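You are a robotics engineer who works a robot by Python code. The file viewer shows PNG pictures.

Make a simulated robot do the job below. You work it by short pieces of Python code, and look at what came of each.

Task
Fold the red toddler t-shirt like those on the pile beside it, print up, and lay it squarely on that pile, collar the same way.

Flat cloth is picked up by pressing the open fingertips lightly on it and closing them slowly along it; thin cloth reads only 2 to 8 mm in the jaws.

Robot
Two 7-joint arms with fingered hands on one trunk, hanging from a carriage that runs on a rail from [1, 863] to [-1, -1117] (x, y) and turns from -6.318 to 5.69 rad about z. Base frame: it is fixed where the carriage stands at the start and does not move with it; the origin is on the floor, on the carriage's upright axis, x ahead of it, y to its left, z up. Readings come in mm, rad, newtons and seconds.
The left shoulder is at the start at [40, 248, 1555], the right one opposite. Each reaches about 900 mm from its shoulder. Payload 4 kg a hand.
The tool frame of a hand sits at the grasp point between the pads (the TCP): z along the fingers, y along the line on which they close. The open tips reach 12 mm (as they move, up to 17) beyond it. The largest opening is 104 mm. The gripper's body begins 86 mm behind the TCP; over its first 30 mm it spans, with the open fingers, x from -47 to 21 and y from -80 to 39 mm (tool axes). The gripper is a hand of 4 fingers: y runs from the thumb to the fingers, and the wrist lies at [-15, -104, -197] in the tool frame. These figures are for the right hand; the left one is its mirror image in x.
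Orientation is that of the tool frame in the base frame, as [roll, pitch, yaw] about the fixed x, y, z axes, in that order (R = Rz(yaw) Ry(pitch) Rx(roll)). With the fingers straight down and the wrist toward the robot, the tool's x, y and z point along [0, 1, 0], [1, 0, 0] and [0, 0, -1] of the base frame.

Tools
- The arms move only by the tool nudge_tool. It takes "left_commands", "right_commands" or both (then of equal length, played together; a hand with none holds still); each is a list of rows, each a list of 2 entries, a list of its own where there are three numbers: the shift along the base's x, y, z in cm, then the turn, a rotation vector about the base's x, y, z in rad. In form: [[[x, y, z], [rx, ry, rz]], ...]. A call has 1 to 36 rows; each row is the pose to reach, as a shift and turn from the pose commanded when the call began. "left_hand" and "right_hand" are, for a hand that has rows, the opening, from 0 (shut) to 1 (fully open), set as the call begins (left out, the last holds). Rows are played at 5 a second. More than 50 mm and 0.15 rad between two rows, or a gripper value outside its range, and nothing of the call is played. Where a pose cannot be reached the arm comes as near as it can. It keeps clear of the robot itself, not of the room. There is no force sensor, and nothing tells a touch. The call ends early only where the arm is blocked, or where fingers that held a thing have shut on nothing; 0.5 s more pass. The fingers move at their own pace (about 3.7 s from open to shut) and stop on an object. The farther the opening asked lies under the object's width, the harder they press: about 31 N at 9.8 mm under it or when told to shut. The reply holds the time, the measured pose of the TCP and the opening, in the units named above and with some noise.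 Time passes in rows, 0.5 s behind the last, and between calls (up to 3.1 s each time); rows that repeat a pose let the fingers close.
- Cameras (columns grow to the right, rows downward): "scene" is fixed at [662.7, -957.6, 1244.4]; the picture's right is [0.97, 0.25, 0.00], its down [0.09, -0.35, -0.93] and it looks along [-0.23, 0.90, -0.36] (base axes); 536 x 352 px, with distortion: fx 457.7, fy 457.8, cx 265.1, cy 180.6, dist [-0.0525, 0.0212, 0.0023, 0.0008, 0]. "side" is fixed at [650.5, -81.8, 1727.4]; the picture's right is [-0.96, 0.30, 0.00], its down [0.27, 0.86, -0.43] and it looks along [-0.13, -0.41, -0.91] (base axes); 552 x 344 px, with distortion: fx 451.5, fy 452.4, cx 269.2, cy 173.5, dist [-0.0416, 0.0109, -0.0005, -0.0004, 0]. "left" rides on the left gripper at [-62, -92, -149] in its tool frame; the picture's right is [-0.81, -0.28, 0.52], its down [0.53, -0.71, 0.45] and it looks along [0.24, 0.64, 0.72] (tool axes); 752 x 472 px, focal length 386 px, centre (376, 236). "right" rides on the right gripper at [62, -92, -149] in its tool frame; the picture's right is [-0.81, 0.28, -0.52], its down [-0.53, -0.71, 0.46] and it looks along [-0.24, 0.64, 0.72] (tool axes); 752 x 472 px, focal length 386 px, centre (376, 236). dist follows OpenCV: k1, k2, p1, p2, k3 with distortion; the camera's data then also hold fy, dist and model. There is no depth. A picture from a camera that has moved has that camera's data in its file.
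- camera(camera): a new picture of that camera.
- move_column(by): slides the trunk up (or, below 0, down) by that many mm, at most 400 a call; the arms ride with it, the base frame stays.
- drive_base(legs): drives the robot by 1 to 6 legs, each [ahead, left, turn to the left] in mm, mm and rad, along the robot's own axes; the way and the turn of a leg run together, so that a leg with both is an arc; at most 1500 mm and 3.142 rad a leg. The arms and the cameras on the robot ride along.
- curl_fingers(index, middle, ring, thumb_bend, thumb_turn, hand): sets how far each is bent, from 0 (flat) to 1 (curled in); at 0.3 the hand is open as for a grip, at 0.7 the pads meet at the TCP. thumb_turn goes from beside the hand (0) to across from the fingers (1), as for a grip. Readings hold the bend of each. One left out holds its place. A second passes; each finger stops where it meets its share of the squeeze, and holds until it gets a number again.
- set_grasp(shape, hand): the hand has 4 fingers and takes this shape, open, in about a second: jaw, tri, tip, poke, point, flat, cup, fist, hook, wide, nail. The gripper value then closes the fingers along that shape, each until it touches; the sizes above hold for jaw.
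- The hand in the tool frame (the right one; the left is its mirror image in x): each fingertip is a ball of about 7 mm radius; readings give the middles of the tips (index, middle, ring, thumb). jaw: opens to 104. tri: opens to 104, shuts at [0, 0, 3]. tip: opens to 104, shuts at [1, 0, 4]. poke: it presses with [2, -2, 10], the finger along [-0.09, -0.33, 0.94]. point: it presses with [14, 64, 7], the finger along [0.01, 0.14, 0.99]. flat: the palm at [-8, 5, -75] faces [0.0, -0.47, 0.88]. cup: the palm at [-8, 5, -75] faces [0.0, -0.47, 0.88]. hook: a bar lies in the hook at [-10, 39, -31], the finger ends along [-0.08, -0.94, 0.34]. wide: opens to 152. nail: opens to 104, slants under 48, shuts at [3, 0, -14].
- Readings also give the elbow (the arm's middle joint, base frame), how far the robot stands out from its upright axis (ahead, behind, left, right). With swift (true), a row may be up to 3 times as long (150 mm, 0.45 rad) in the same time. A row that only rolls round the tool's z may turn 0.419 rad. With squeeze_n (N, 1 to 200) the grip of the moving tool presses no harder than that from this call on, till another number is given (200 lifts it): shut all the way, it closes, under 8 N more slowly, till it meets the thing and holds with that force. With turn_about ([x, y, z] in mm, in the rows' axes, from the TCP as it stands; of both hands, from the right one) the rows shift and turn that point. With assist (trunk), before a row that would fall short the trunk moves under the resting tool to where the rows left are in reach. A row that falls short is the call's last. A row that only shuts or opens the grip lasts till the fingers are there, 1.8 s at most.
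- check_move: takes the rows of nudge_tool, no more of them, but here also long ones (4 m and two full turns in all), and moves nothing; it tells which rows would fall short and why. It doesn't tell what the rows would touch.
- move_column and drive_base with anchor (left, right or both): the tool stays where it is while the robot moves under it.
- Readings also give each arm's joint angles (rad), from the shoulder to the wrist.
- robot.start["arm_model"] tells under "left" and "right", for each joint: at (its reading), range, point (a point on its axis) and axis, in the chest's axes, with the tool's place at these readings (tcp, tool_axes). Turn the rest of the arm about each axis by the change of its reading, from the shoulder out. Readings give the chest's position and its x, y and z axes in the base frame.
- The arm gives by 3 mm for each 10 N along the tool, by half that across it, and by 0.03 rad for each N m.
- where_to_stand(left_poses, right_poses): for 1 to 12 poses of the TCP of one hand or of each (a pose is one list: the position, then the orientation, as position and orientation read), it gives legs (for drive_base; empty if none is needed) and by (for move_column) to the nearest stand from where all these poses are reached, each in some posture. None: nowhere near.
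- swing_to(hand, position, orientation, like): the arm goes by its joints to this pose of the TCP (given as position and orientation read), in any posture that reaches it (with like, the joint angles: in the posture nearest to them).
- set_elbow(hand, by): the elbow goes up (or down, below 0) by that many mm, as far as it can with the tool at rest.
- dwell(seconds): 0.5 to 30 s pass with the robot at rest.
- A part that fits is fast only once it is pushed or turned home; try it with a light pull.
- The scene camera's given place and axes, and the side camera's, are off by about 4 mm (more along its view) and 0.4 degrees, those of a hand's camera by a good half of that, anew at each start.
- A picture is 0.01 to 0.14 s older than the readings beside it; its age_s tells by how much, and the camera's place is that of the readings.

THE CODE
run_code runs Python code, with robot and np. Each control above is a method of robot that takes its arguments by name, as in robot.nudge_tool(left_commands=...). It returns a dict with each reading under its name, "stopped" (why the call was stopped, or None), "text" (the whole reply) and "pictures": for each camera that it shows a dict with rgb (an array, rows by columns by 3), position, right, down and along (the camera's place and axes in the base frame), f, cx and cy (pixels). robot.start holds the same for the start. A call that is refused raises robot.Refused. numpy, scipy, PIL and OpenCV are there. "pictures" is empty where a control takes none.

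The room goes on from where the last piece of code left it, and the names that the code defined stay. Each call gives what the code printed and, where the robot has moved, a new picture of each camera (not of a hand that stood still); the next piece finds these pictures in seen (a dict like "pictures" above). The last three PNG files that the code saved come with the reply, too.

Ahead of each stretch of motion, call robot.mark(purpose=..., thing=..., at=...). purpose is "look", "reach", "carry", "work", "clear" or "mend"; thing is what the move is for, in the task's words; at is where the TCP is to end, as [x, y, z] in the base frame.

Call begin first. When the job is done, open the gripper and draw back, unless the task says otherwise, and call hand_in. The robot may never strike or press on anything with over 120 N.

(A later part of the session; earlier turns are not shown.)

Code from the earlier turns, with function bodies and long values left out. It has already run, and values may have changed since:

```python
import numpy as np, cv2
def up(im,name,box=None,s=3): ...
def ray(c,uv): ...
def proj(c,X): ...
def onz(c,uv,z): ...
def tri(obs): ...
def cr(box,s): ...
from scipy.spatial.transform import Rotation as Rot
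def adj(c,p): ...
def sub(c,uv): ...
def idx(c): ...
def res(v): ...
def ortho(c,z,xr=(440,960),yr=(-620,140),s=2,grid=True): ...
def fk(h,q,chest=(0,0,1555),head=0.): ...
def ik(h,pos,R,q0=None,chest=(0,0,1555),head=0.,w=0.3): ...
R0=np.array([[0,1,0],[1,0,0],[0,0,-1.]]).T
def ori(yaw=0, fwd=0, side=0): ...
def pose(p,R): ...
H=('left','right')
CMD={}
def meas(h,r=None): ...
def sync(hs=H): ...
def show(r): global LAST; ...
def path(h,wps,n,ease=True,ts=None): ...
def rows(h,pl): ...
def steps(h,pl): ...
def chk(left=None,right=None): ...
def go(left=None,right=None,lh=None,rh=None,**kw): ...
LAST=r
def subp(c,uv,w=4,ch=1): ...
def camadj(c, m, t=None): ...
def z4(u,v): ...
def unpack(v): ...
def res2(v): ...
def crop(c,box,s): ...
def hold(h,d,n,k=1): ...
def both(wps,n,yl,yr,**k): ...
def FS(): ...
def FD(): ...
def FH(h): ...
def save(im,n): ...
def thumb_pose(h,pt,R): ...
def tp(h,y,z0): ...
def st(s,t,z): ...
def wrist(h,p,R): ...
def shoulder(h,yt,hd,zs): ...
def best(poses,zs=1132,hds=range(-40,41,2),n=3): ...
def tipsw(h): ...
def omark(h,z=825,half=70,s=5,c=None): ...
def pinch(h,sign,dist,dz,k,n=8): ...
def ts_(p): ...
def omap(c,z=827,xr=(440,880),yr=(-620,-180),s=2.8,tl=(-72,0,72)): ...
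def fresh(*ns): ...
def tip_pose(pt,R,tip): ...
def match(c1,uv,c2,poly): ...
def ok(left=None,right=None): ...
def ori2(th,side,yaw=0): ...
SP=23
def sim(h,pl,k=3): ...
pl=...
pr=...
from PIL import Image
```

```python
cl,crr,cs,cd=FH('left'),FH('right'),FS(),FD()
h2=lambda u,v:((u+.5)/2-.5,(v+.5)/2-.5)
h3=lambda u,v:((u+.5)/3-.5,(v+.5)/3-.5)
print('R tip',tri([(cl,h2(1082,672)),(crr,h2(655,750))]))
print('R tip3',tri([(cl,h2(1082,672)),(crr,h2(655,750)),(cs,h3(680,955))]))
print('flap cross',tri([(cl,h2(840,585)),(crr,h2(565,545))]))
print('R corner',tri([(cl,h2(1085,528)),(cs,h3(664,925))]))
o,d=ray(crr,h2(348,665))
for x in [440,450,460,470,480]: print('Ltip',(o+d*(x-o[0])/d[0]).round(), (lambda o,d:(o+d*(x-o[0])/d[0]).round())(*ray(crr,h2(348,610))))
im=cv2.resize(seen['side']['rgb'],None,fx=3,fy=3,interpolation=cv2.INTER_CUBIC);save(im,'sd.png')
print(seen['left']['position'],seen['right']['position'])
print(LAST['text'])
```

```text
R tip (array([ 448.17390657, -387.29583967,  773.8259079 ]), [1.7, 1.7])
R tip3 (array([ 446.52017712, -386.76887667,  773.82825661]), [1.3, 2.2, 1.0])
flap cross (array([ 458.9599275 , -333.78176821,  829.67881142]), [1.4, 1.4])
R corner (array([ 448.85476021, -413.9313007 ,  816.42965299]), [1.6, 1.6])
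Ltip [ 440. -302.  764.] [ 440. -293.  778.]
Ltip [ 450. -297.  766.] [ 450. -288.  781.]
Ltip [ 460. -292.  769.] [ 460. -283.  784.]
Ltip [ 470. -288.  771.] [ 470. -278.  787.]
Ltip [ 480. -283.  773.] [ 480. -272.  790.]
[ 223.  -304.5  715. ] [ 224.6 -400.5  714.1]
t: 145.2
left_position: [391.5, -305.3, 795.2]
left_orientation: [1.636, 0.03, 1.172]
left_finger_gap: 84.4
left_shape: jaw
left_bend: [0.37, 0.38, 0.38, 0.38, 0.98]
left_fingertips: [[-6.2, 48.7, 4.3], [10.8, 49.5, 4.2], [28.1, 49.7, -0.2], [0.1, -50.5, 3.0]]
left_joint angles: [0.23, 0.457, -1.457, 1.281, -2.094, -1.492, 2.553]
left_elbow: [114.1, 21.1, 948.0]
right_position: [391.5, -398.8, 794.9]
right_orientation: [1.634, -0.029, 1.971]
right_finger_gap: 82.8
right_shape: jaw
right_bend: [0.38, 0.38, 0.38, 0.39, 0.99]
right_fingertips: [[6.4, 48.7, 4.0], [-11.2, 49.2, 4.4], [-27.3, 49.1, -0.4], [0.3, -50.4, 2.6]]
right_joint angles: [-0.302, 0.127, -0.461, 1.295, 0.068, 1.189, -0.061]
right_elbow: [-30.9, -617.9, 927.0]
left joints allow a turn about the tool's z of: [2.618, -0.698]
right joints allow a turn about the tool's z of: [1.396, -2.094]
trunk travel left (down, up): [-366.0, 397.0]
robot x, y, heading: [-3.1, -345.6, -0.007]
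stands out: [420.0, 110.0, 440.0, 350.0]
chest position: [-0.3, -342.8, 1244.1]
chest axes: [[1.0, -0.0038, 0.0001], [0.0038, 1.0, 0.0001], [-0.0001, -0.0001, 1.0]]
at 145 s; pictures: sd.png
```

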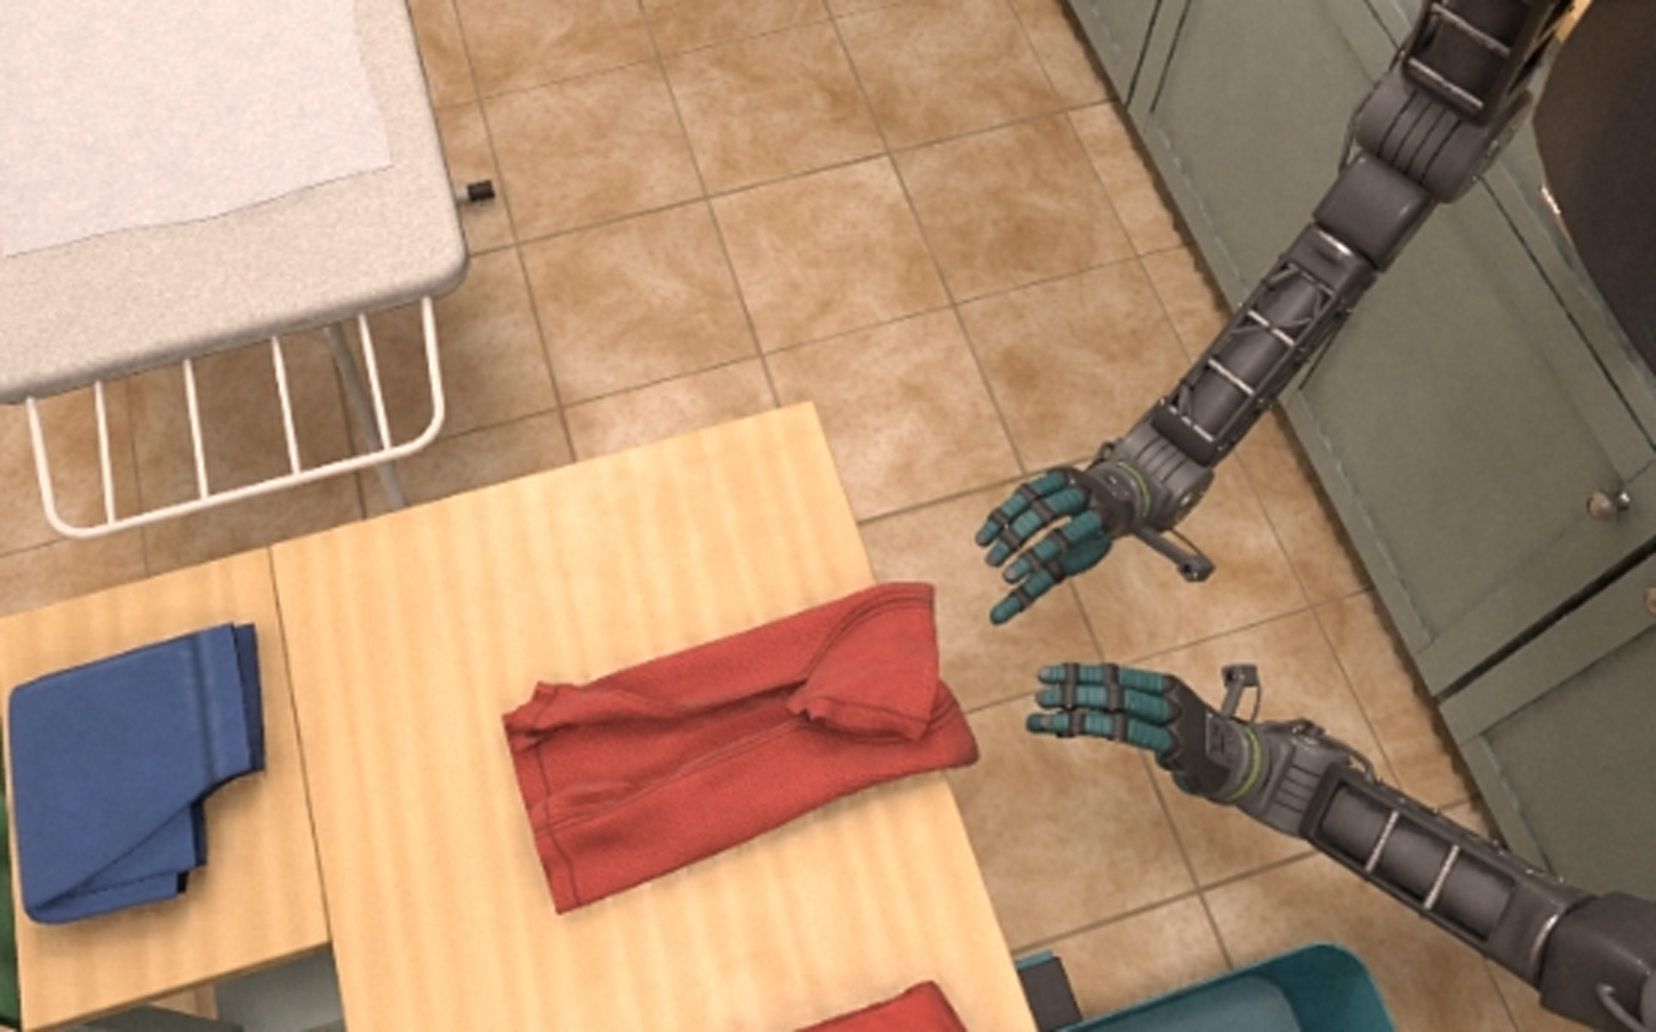

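```python
RL,RR=ori2(86,-SP),ori2(86,SP)
robot.mark(purpose='reach',thing='shoulders of the red t-shirt',at=[468,-352,835])
pl=path('left',[((470,-305,797),RL)],7);pr=path('right',[((473,-399,797),RR)],7)
sv=dict(CMD)
CMD['left']=pl[-1];CMD['right']=pr[-1]
pl2=path('left',[((465,-305,835),RL)],11);pr2=path('right',[((470,-399,835),RR)],11)
CMD.update(sv)
if ok(pl+pl2,pr+pr2):
    r=go(pl,pr,0.9,0.9)
    fresh('scene','left','right')
    print(tipsw('left').round(),tipsw('right').round())
    save(crop(seen['scene'],(170,220,340,352),7),'a.png')
```

```text
[(np.float64(14.1), 0.0), (np.float64(14.7), 0.0)] every row is in reach
t 147.1 stopped None base [-3.1, -345.6, -0.007] chest z 1244.1
  left [ 469.8 -304.8  797.1] dev [-0.2  0.2  0.1] [-0.001  0.002 -0.   ] gap 95.0 tips [[-5.9, 53.0, 3.7], [10.2, 53.5, 3.8], [26.9, 53.6, -0.2], [0.3, -55.3, 3.0]] bend [0.33, 0.34, 0.34, 0.34, 0.98] 
     elbow [151.2, -1.0, 951.9] q [0.346, 0.386, -1.421, 1.127, -2.051, -1.426, 2.667]
  right [ 471.9 -399.4  797.2] dev [-1.1 -0.4  0.2] [ 0.002  0.002 -0.001] gap 93.1 tips [[6.6, 54.4, 3.7], [-10.6, 52.9, 3.6], [-27.9, 54.7, 0.0], [0.1, -54.3, 2.8]] bend [0.34, 0.34, 0.34, 0.35, 0.98] 
     elbow [33.0, -605.0, 919.0] q [-0.103, 0.084, -0.445, 1.138, 0.08, 1.143, -0.009]
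[[ 475. -312.  850.]
 [ 481. -297.  850.]
 [ 484. -280.  850.]
 [ 469. -306.  742.]] [[ 477. -392.  851.]
 [ 483. -408.  849.]
 [ 487. -425.  851.]
 [ 471. -398.  743.]]
at 147 s; pictures: scene, right, left, side, a.png
```

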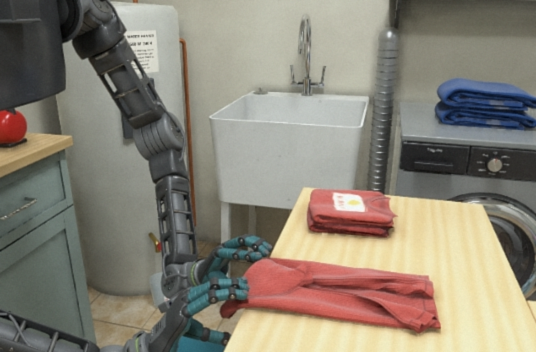

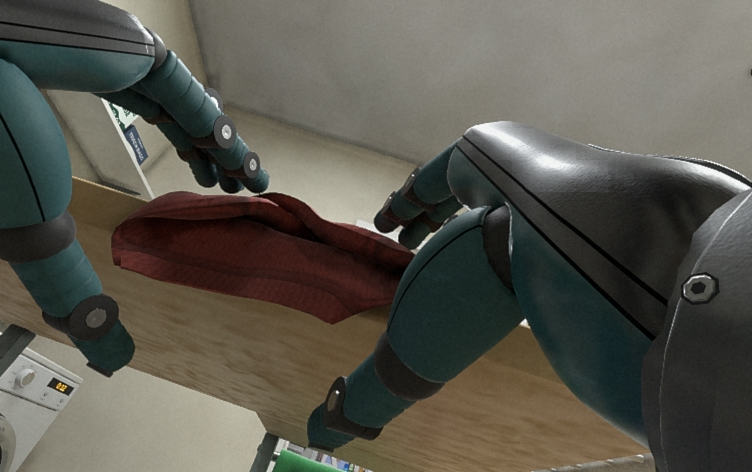

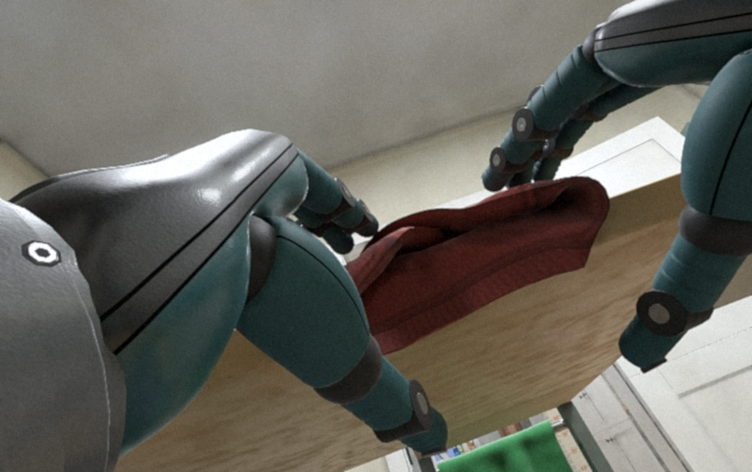

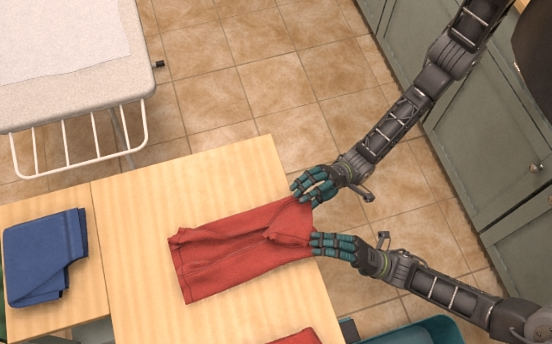

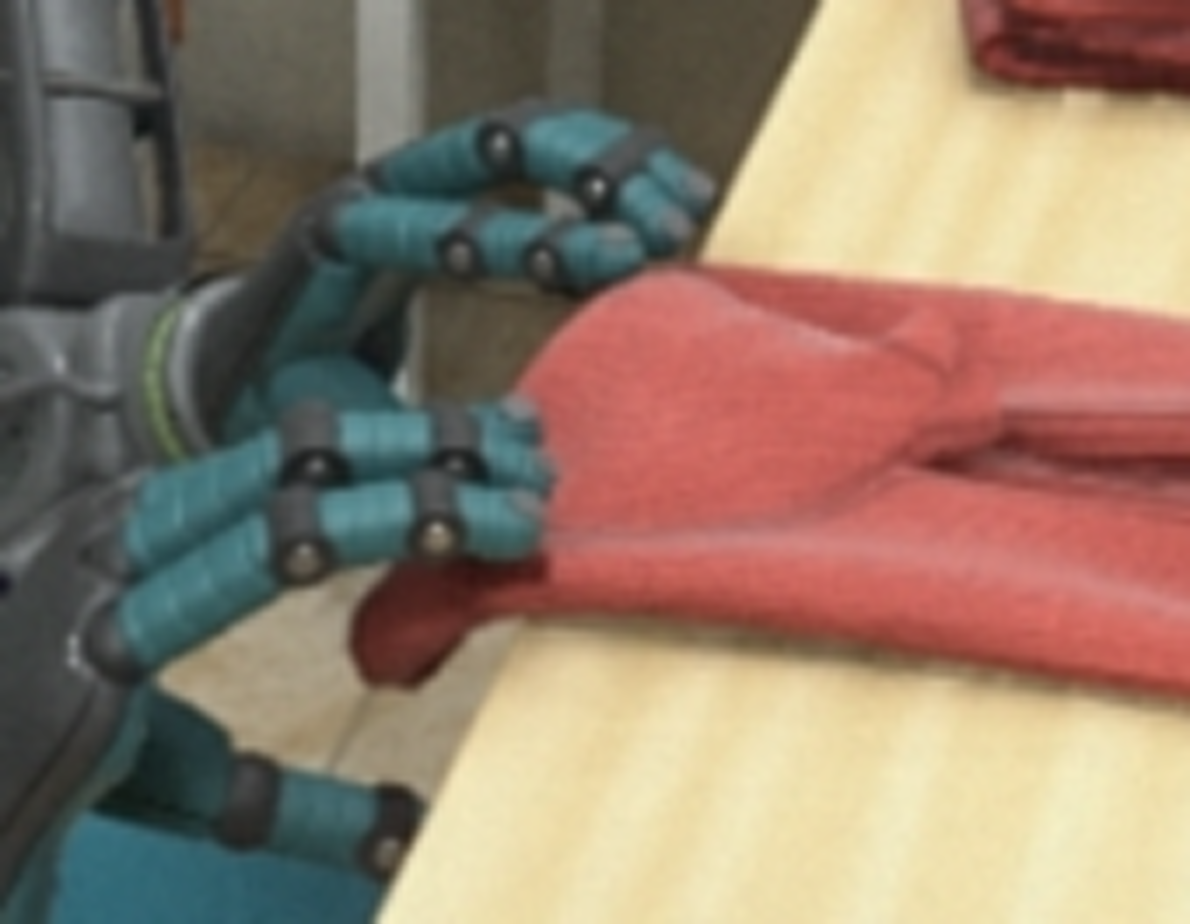

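```python
pl2=path('left',[((466,-305,835),RL)],11);pr2=path('right',[((470,-399,835),RR)],11)
pl2+= [pl2[-1]]*5; pr2+=[pr2[-1]]*5
if ok(pl2,pr2):
    r=go(pl2,pr2,0,0)
    fresh('scene','left','right','side')
    print(tipsw('left').round(),tipsw('right').round())
    save(crop(seen['scene'],(170,220,340,352),7),'a.png')
    save(crop(seen['side'],(150,150,400,320),5),'b.png')
```

```text
[(np.float64(4.4), 0.0), (np.float64(4.4), 0.0)] every row is in reach
t 150.8 stopped None base [-3.1, -345.6, -0.007] chest z 1244.1
  left [ 465.2 -305.   835.4] dev [-0.8  0.   0.4] [-0.001  0.002 -0.   ] gap 0.0 tips [[-6.6, 13.9, 3.6], [12.6, 1.7, 5.4], [27.0, -0.3, -0.1], [0.1, -12.2, 3.7]] bend [0.65, 0.71, 0.72, 0.69, 1.0] 
     elbow [147.0, 28.0, 961.9] q [0.342, 0.48, -1.405, 1.339, -2.025, -1.356, 2.571]
  right [ 469.5 -399.3  834.9] dev [-0.5 -0.3 -0.1] [ 0.001  0.002 -0.001] gap 0.0 tips [[6.5, 3.5, 4.3], [-11.6, 2.9, 5.0], [-27.7, -0.6, 0.4], [-0.1, -12.7, 4.3]] bend [0.69, 0.71, 0.72, 0.7, 1.0] 
     elbow [9.0, -615.9, 920.9] q [-0.176, 0.119, -0.436, 1.34, 0.086, 1.021, -0.021]
[[ 467. -312.  849.]
 [ 475. -296.  836.]
 [ 476. -280.  834.]
 [ 468. -306.  823.]] [[ 471. -392.  838.]
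 [ 479. -408.  837.]
 [ 481. -425.  833.]
 [ 473. -398.  822.]]
at 151 s; pictures: scene, right, left, side, a.png, b.png
```

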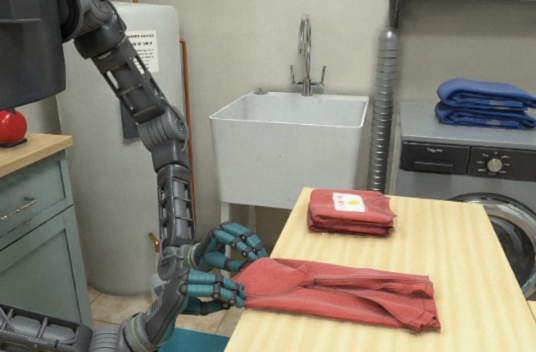

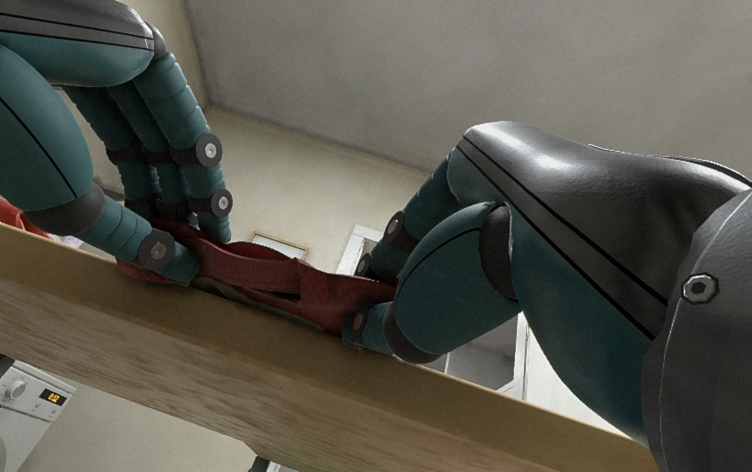

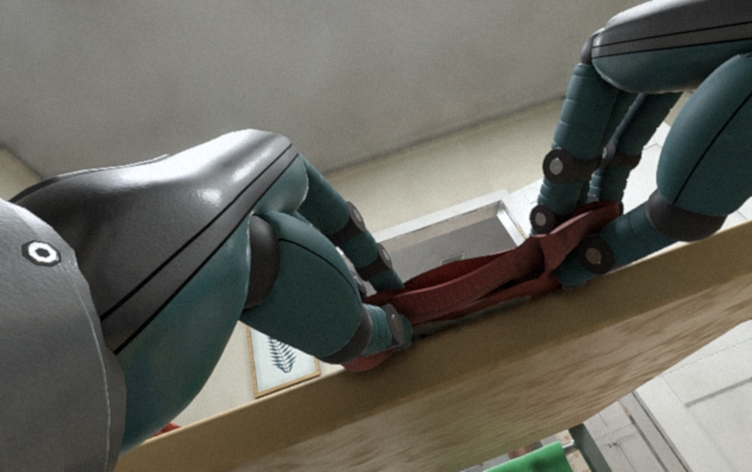

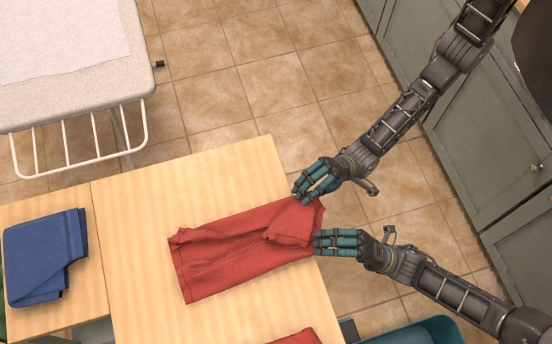

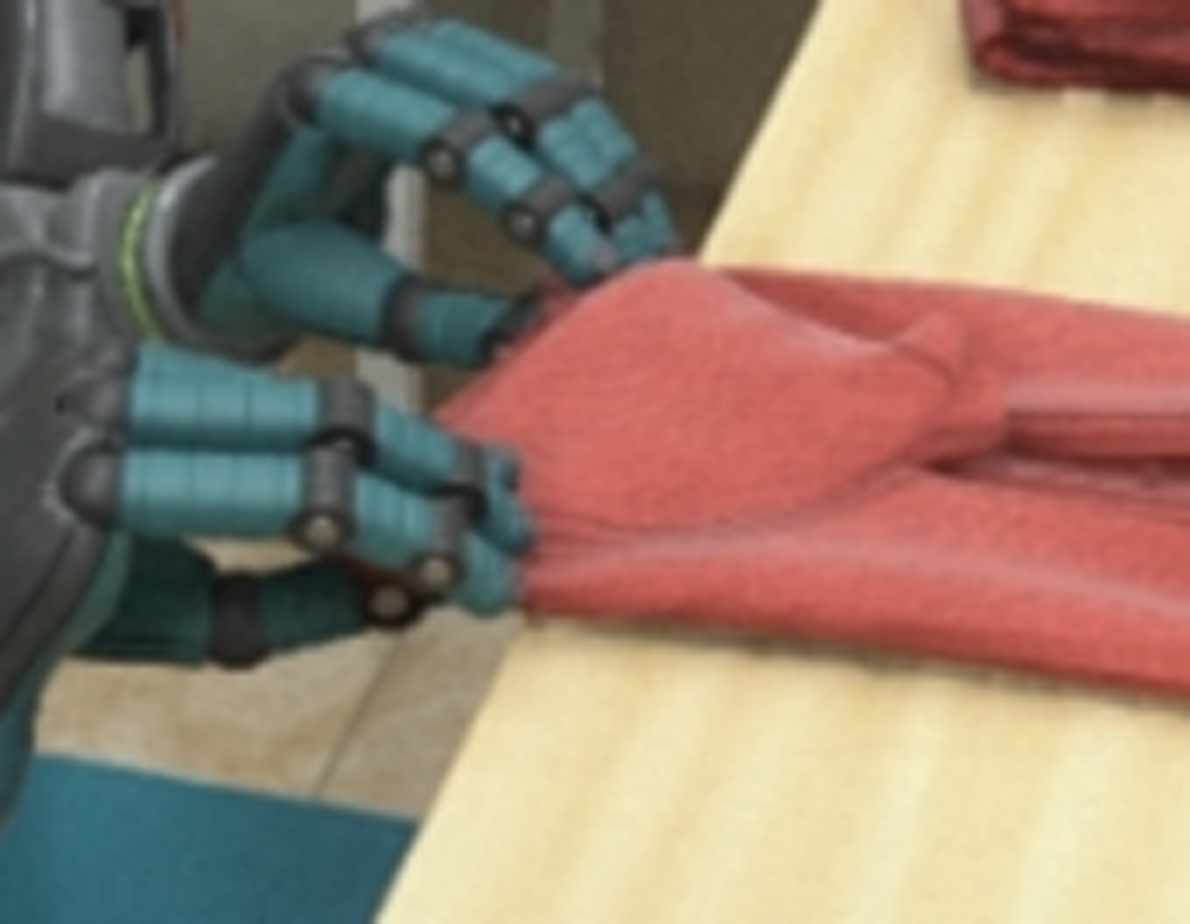

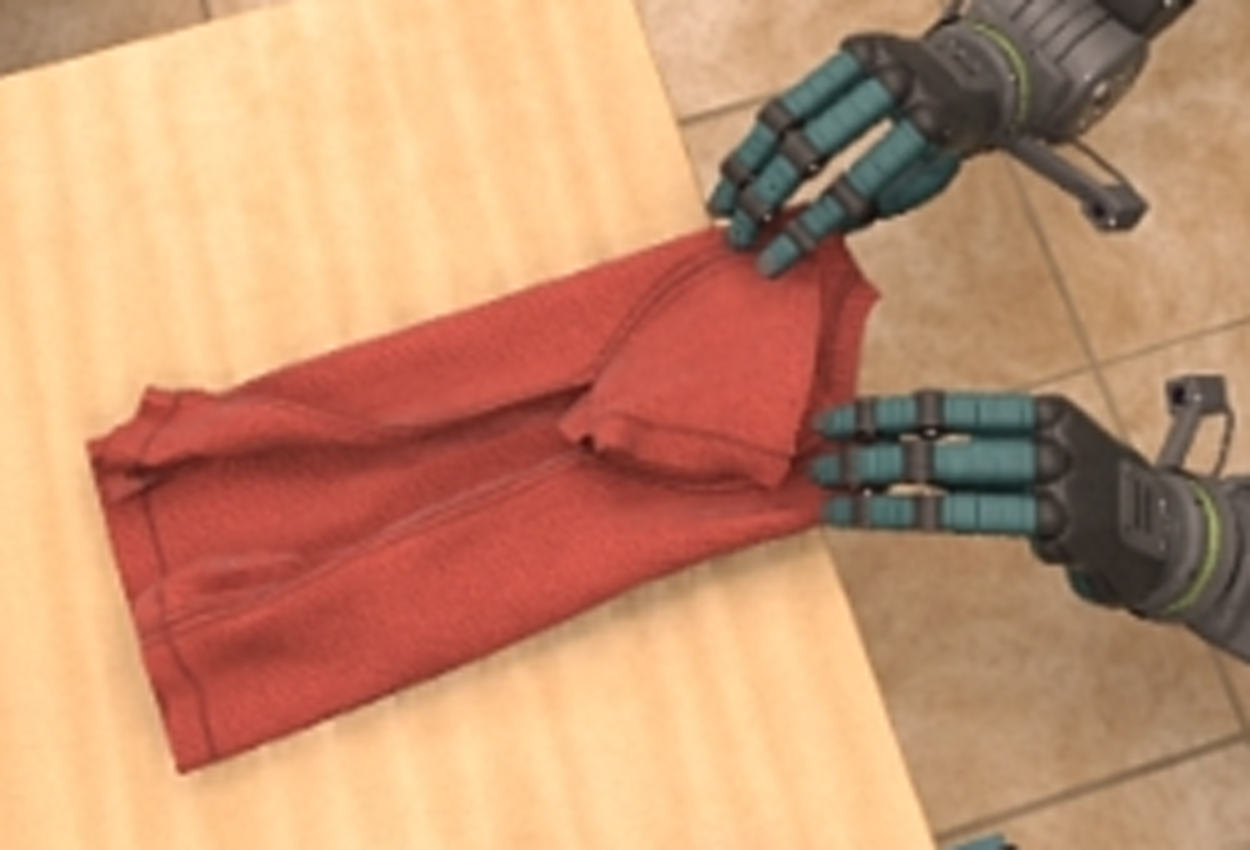

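```python
save(crop(seen['left'],(320,160,680,400),4),'a.png');save(crop(seen['right'],(80,170,440,390),4),'b.png')
am=robot.start['arm_model']
for h in H: print(h,[j['range'] for j in am[h]['joints']] if 'joints' in am[h] else am[h])
```

```text
left {'at': [0.32376, 0.27314, -0.99065, 1.76941, -0.12776, -1.3748, 1.03742], 'range': [[-1.15192, 2.96706], [-0.40143, 2.56563], [-2.56563, 2.56563], [0.03491, 2.51327], [-2.86234, 2.86234], [-2.00713, 2.00713], [-3.00197, 3.00197]], 'point': [[40.0, 176.5, 0.0], [40.0, 248.3, 0.0], [69.8, 274.5, -88.8], [157.6, 311.0, -297.4], [228.9, 219.5, -309.3], [353.0, 18.0, -275.5], [386.0, 18.3, -319.5]], 'axis': [[0.0, -1.0, 0.0], [0.948, 0.0, 0.3182], [-0.3064, -0.2697, 0.9129], [-0.7458, -0.5279, -0.4063], [-0.5194, 0.8427, -0.1414], [-0.6866, -0.5101, -0.518], [-0.6, -0.0046, 0.8]], 'slides': [False, False, False, False, False, False, False], 'tcp': [457.1, 4.0, -473.0], 'tool_axes': [[-0.0044, 1.0, 0.0025], [1.0, 0.0044, -0.0022], [-0.0022, 0.0025, -1.0]]}
right {'at': [-0.76061, 1.45543, -0.09756, 1.78914, 0.25499, -0.24295, 1.20009], 'range': [[-1.15192, 2.96706], [-0.40143, 2.56563], [-2.56563, 2.56563], [0.03491, 2.51327], [-2.86234, 2.86234], [-2.00713, 2.00713], [-3.00197, 3.00197]], 'point': [[40.0, -176.5, 0.0], [40.0, -248.3, 0.0], [32.3, -345.0, -8.1], [34.4, -570.2, -50.3], [110.1, -574.6, -138.9], [266.9, -520.5, -311.0], [300.3, -520.4, -354.7]], 'axis': [[0.0, -1.0, 0.0], [-0.7244, 0.0, 0.6893], [-0.0794, -0.9933, -0.0834], [0.752, -0.1146, 0.6491], [0.656, 0.2262, -0.7201], [0.7439, -0.3549, 0.5662], [0.6061, 0.0013, -0.7954]], 'slides': [False, False, False, False, False, False, False], 'tcp': [372.3, -505.5, -507.7], 'tool_axes': [[-0.0071, 1.0, -0.0037], [1.0, 0.0071, 0.0053], [0.0053, -0.0037, -1.0]]}
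at 151 s; pictures: a.png, b.png
```

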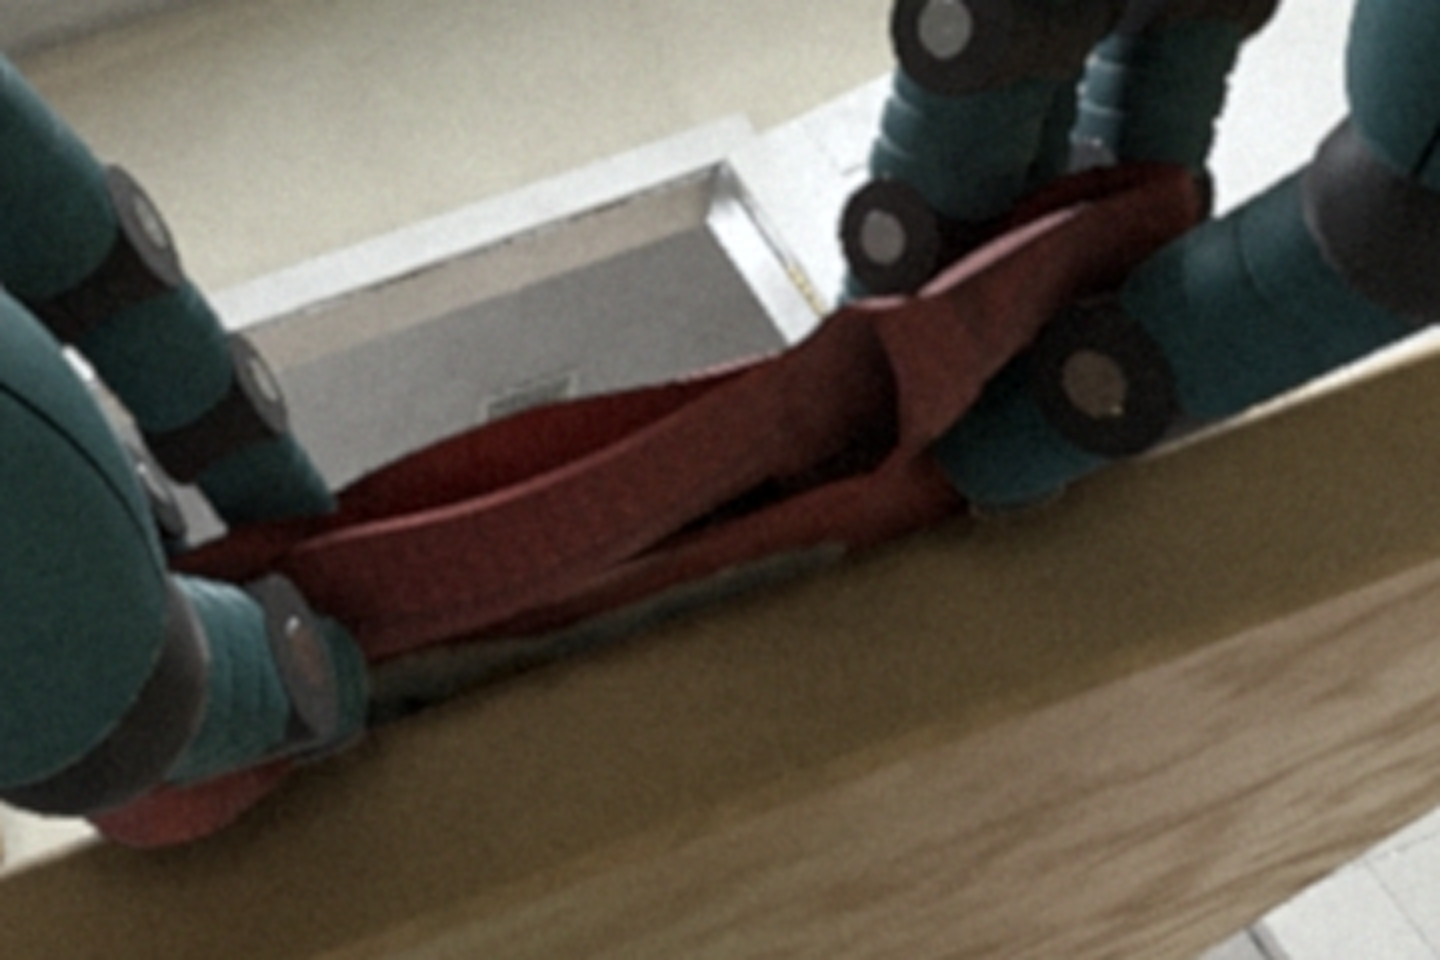

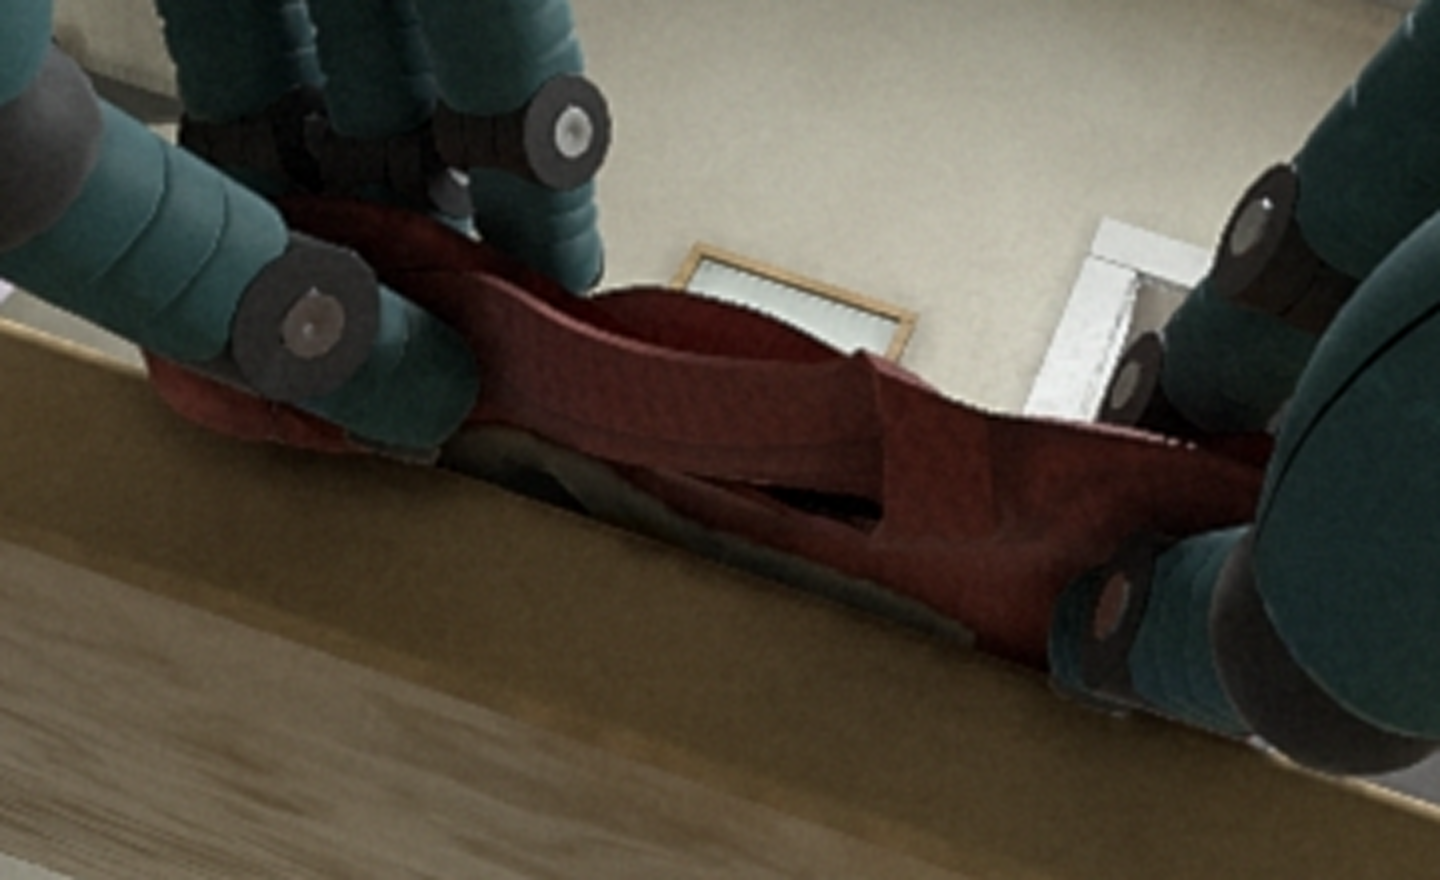

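```python
def pair(wps,n,half=47,**k):
    # wps: (xc,yc,z,tilt,yaw,[splay])
    L=[];Rr=[]
    for w in wps:
        x,y,z,th,yw=w[:5];sp=w[5] if len(w)>5 else SP
        t=np.array([-np.sin(np.radians(yw)),np.cos(np.radians(yw)),0]);c=np.array([x,y,z],float)
        L.append((c+half*t,ori2(th,-sp,yw)));Rr.append((c-half*t,ori2(th,sp,yw)))
    return path('left',L,n,**k),path('right',Rr,n,**k)
s1=[(442,-354,880,62,3),(424,-355,935,38,3),(421,-355,975,22,3)]
for tl in [0,-10,-20,-30]:
    s2=[(470,-352,968,8,3),(525,-348,930,tl*0.6,3),(560,-346,868,tl,3)]
    pl,pr=pair(s1+s2,30)
    print(tl);chk(pl,pr)
sim('left',pl,4);sim('right',pr,4)
```

```text
0
[(np.float64(21.0), 0.077), (np.float64(21.0), 0.077)] every row is in reach
left fingertips at the last pose, as now bent (base frame): [[562.0, -307.0, 868.0], [558.0, -291.0, 860.0], [556.0, -274.0, 858.0], [548.0, -302.0, 865.0]]
right fingertips at the last pose, as now bent (base frame): [[565.0, -386.0, 867.0], [563.0, -401.0, 859.0], [563.0, -419.0, 856.0], [550.0, -392.0, 864.0]]
-10
[(np.float64(19.4), 0.078), (np.float64(19.4), 0.078)] every row is in reach
left fingertips at the last pose, as now bent (base frame): [[561.0, -307.0, 867.0], [556.0, -291.0, 860.0], [554.0, -275.0, 858.0], [548.0, -302.0, 867.0]]
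right fingertips at the last pose, as now bent (base frame): [[564.0, -386.0, 866.0], [562.0, -401.0, 859.0], [561.0, -419.0, 856.0], [549.0, -392.0, 867.0]]
-20
[(np.float64(21.0), 0.083), (np.float64(21.0), 0.083)] every row is in reach
left fingertips at the last pose, as now bent (base frame): [[561.0, -307.0, 866.0], [555.0, -291.0, 860.0], [552.0, -275.0, 859.0], [548.0, -302.0, 869.0]]
right fingertips at the last pose, as now bent (base frame): [[564.0, -386.0, 866.0], [560.0, -401.0, 859.0], [559.0, -419.0, 857.0], [549.0, -392.0, 869.0]]
-30
[(np.float64(22.2), 0.087), (np.float64(22.2), 0.087)] every row is in reach
left fingertips at the last pose, as now bent (base frame): [[561.0, -307.0, 866.0], [553.0, -291.0, 860.0], [551.0, -275.0, 859.0], [548.0, -302.0, 870.0]]
right fingertips at the last pose, as now bent (base frame): [[563.0, -386.0, 865.0], [559.0, -402.0, 860.0], [557.0, -419.0, 858.0], [550.0, -392.0, 871.0]]
left 3 [ 454. -306.  853.] [ 0.29  0.59 -1.36  1.61 -1.86 -1.2   2.42] 0.0 elbow [130.  59. 971.]
left 7 [ 438. -307.  883.] [ 0.22  0.69 -1.29  1.94 -1.5  -1.04  2.13] 0.0 elbow [110.  88. 983.]
left 11 [ 423. -308.  925.] [ 0.25  0.77 -1.21  2.27 -0.9  -1.05  1.75] 0.0 elbow [ 117.  109. 1001.]
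left 15 [ 419. -308.  975.] [ 0.43  0.75 -1.08  2.45 -0.19 -1.28  1.48] 0.0 elbow [ 162.  106. 1017.]
left 19 [ 480. -304.  964.] [ 0.61  0.66 -0.92  2.2   0.4  -1.33  1.34] 0.0 elbow [ 213.   84. 1033.]
left 23 [ 514. -302.  938.] [ 0.71  0.56 -0.87  1.91  0.73 -1.4   1.21] 0.0 elbow [ 245.   56. 1039.]
left 27 [ 546. -300.  892.] [ 0.76  0.45 -0.87  1.59  0.89 -1.4   1.07] 0.0 elbow [ 266.   23. 1039.]
left 29 [ 558. -299.  868.] [ 0.78  0.4  -0.87  1.44  0.93 -1.39  1.  ] 0.0 elbow [ 273.    7. 1039.]
right 3 [ 458. -400.  853.] [-0.3   0.17 -0.43  1.61  0.12  0.72  0.  ] 0.0 elbow [ -31. -634.  928.]
right 7 [ 443. -401.  883.] [-0.44  0.2  -0.38  1.95  0.18  0.27  0.02] 0.0 elbow [ -73. -644.  942.]
right 11 [ 428. -402.  925.] [-0.52  0.07 -0.32  2.28  0.16 -0.34  0.04] 0.0 elbow [ -98. -604.  948.]
right 15 [ 423. -402.  975.] [-0.35 -0.12 -0.31  2.46  0.05 -1.08  0.14] 0.0 elbow [ -43. -544.  932.]
right 19 [ 485. -398.  964.] [ 0.06 -0.24 -0.2   2.17  0.05 -1.54  0.21] 0.0 elbow [  88. -510.  933.]
right 23 [ 519. -395.  938.] [ 0.31 -0.27 -0.1   1.86  0.06 -1.75  0.27] 0.0 elbow [ 162. -501.  956.]
right 27 [ 551. -394.  892.] [ 0.47 -0.27 -0.03  1.52  0.08 -1.76  0.3 ] 0.0 elbow [ 207. -506.  979.]
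right 29 [ 562. -393.  868.] [ 0.53 -0.26 -0.    1.36  0.09 -1.72  0.3 ] 0.0 elbow [ 223. -509.  989.]
at 154 s; pictures: scene, side
```

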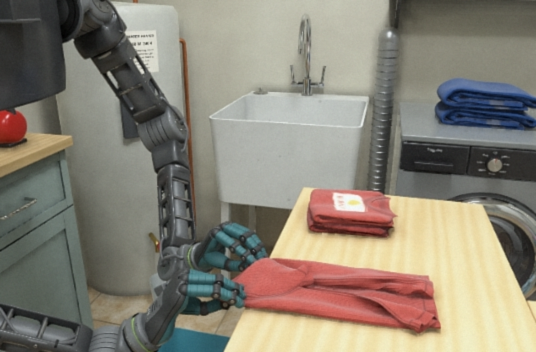

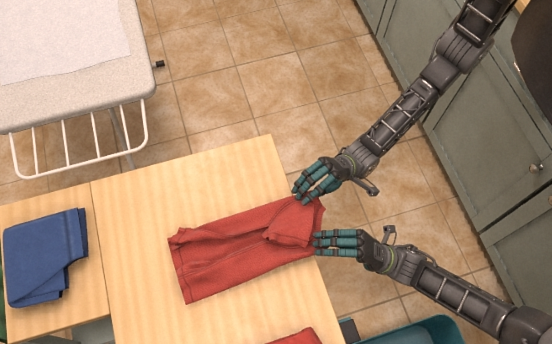

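```python
robot.mark(purpose='work',thing='fold the red t-shirt in half, collar over hem',at=[555,-347,868])
s1=[(440,-354,872,66,3),(420,-355,922,42,3),(416,-355,966,25,3)]
pl,pr=pair(s1,14)
if ok(pl,pr):
    r=go(pl,pr)
    fresh('scene','left','right','side')
    save(crop(seen['scene'],(150,150,460,352),5),'a.png')
    save(ortho(FD(),826,(400,800),(-520,-180),3),'b.png')
```

```text
[(np.float64(12.5), 0.097), (np.float64(12.5), 0.097)] every row is in reach
t 157.7 stopped None base [-3.1, -345.6, -0.007] chest z 1243.2
  left [ 412.6 -307.7  966.2] dev [-0.9  0.4  0.2] [-0.    -0.002 -0.003] gap 0.0 tips [[-6.0, 3.7, 4.5], [11.2, 0.7, 4.8], [27.0, -0.3, -0.1], [0.5, -9.2, 3.8]] bend [0.7, 0.71, 0.72, 0.71, 1.0] 
     elbow [140.0, 104.9, 1005.8] q [0.337, 0.744, -1.066, 2.45, -0.309, -1.232, 1.463]
  right [ 416.9 -402.4  966.1] dev [-1.6 -0.5  0.1] [-0.005  0.001 -0.003] gap 0.0 tips [[6.0, 2.2, 3.7], [-10.9, 2.0, 5.2], [-27.7, -0.6, 0.4], [-0.9, -10.6, 3.1]] bend [0.7, 0.71, 0.72, 0.69, 1.0] 
     elbow [-56.2, -581.1, 930.9] q [-0.382, 0.002, -0.339, 2.466, 0.033, -0.967, 0.229]
at 158 s; pictures: scene, right, left, side, a.png, b.png
```

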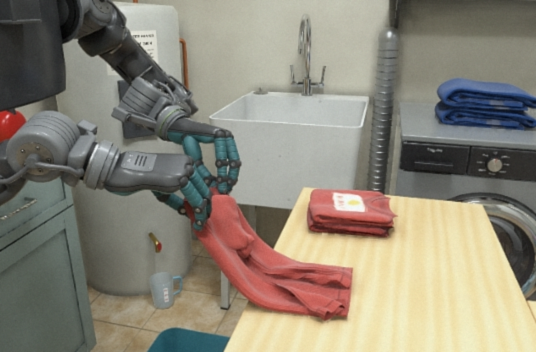

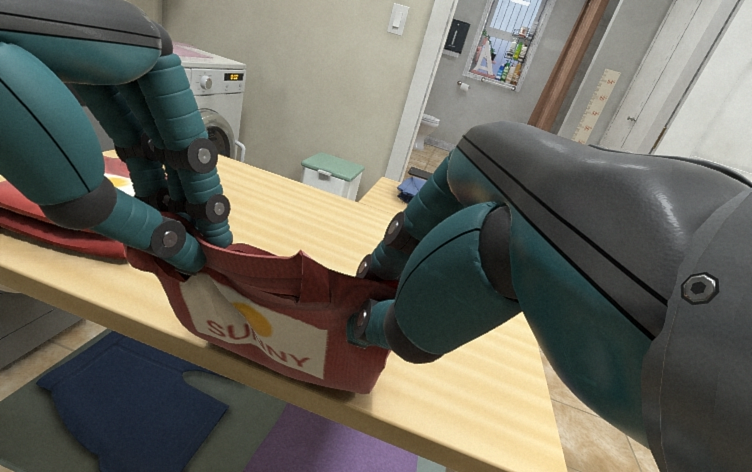

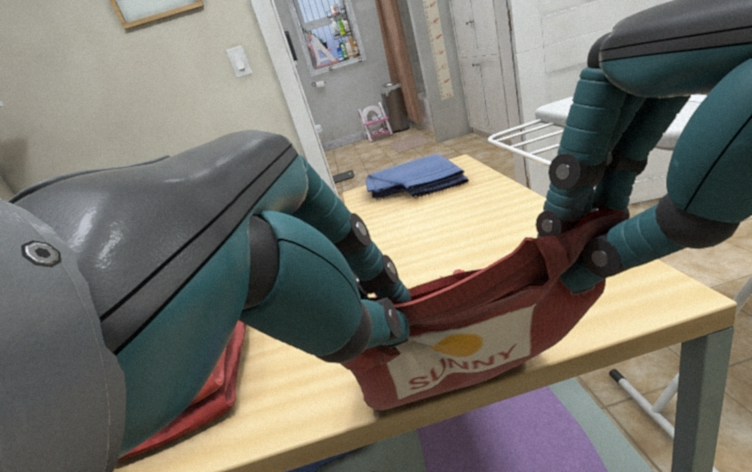

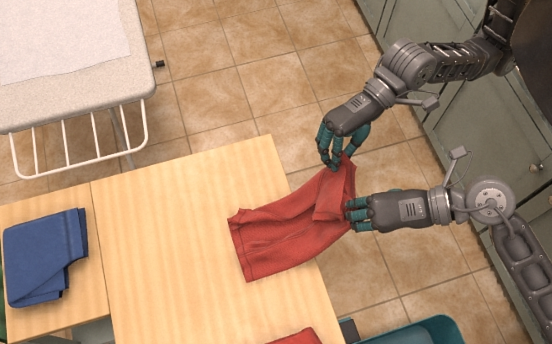

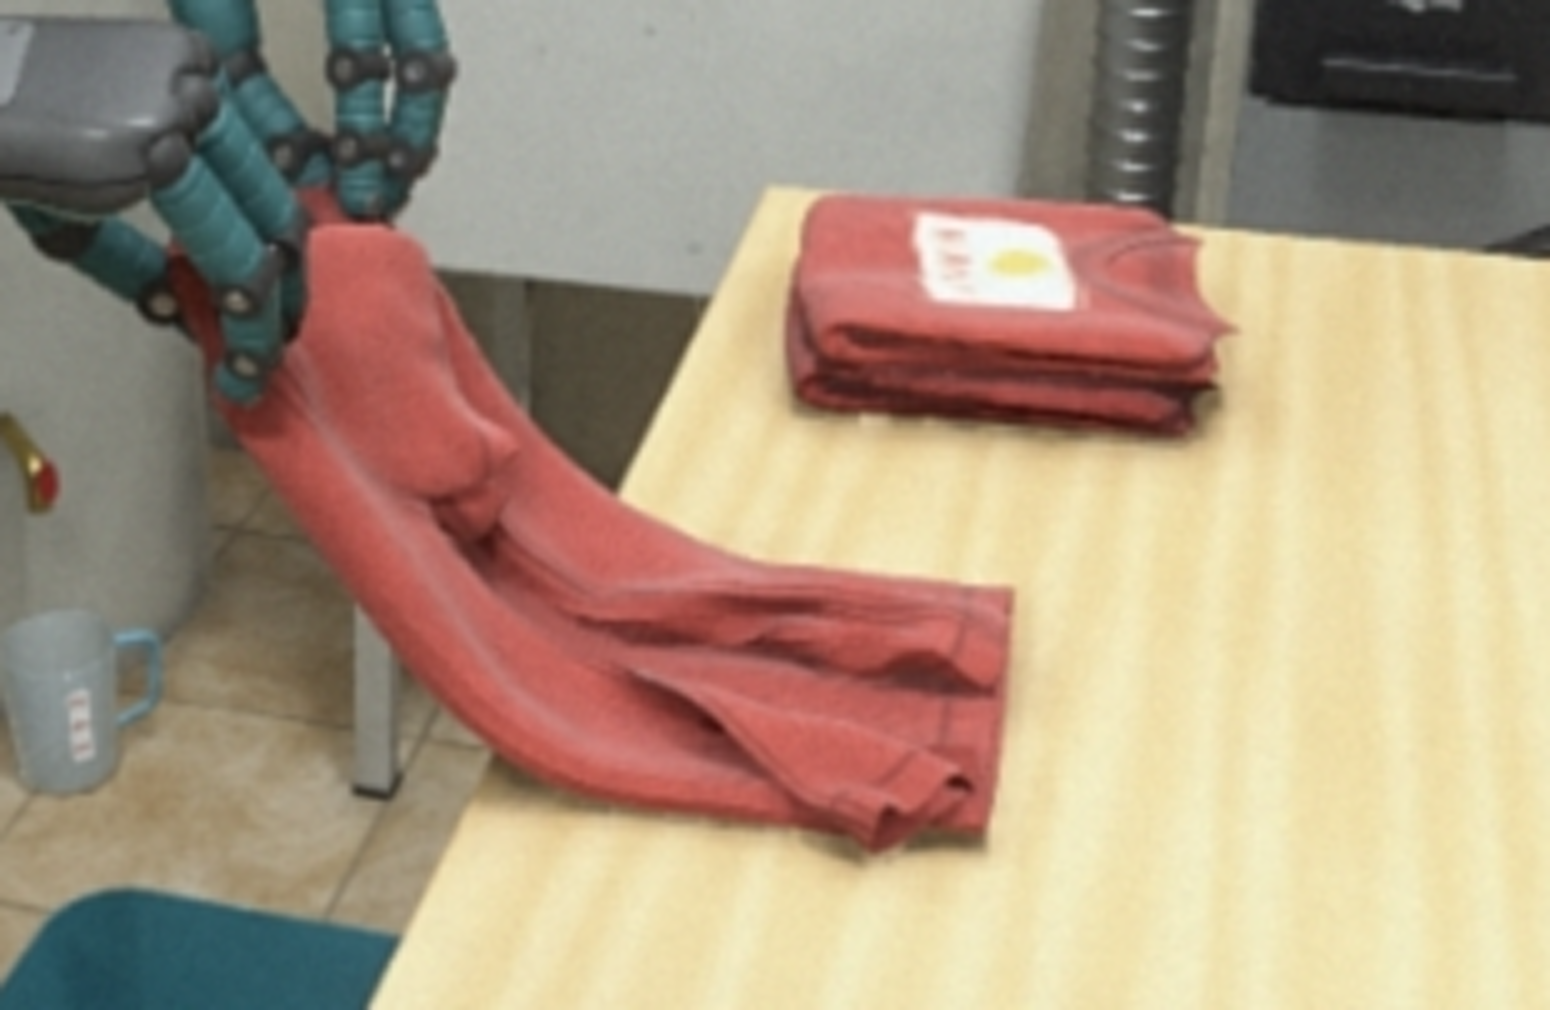

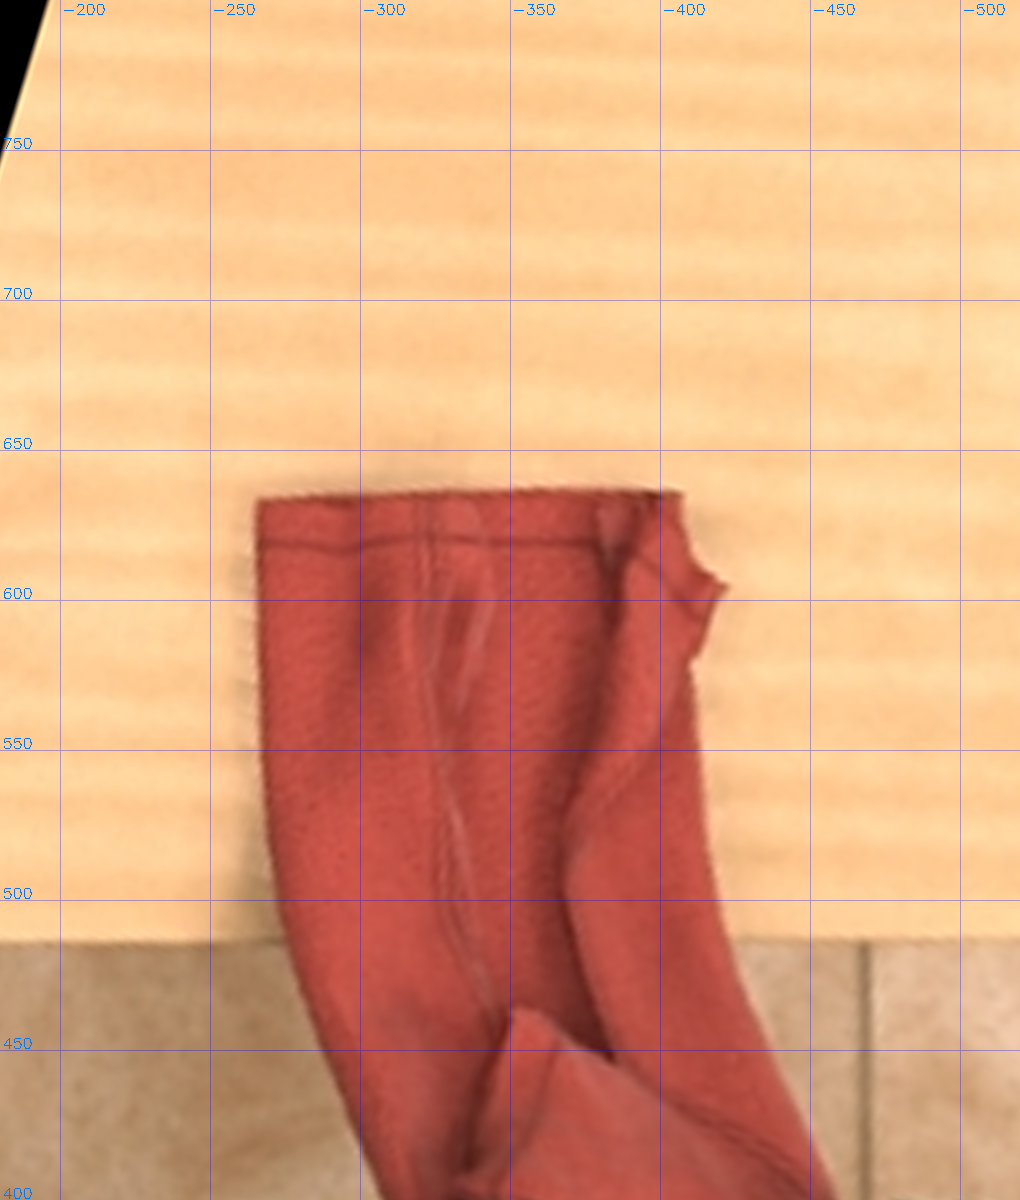

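```python
s2=[(426,-353,989,15,3),(475,-347,975,-2,3),(522,-343,935,-19,3),(553,-341,884,-32,3)]
pl,pr=pair(s2,18)
if ok(pl,pr):
    r=go(pl,pr)
    fresh('scene','left','right','side')
    save(crop(seen['scene'],(190,170,420,340),6),'a.png')
    save(ortho(FD(),826,(400,750),(-520,-180),3),'b.png')
```

```text
[(np.float64(14.9), 0.07), (np.float64(14.9), 0.07)] every row is in reach
t 162.0 stopped None base [-3.1, -345.6, -0.007] chest z 1243.7
  left [ 549.7 -293.7  884.6] dev [-0.8  0.4  0.6] [ 0.003 -0.004 -0.004] gap 0.0 tips [[-6.5, 3.0, 4.1], [11.2, 0.7, 4.8], [27.0, -0.3, -0.1], [0.5, -9.2, 3.8]] bend [0.7, 0.71, 0.72, 0.71, 1.0] 
     elbow [270.0, 5.1, 1035.0] q [0.761, 0.382, -0.805, 1.471, 0.92, -1.48, 0.99]
  right [ 554.2 -387.8  884. ] dev [-1.3  0.1  0. ] [-0.    -0.002  0.002] gap 0.0 tips [[6.0, 2.2, 3.7], [-10.9, 2.0, 5.2], [-27.7, -0.6, 0.4], [-1.6, -10.8, 3.2]] bend [0.7, 0.71, 0.72, 0.69, 1.0] 
     elbow [261.7, -645.1, 1012.0] q [0.688, 0.216, -0.6, 1.389, 0.763, -1.597, 0.761]
at 162 s; pictures: scene, right, left, side, a.png, b.png
```

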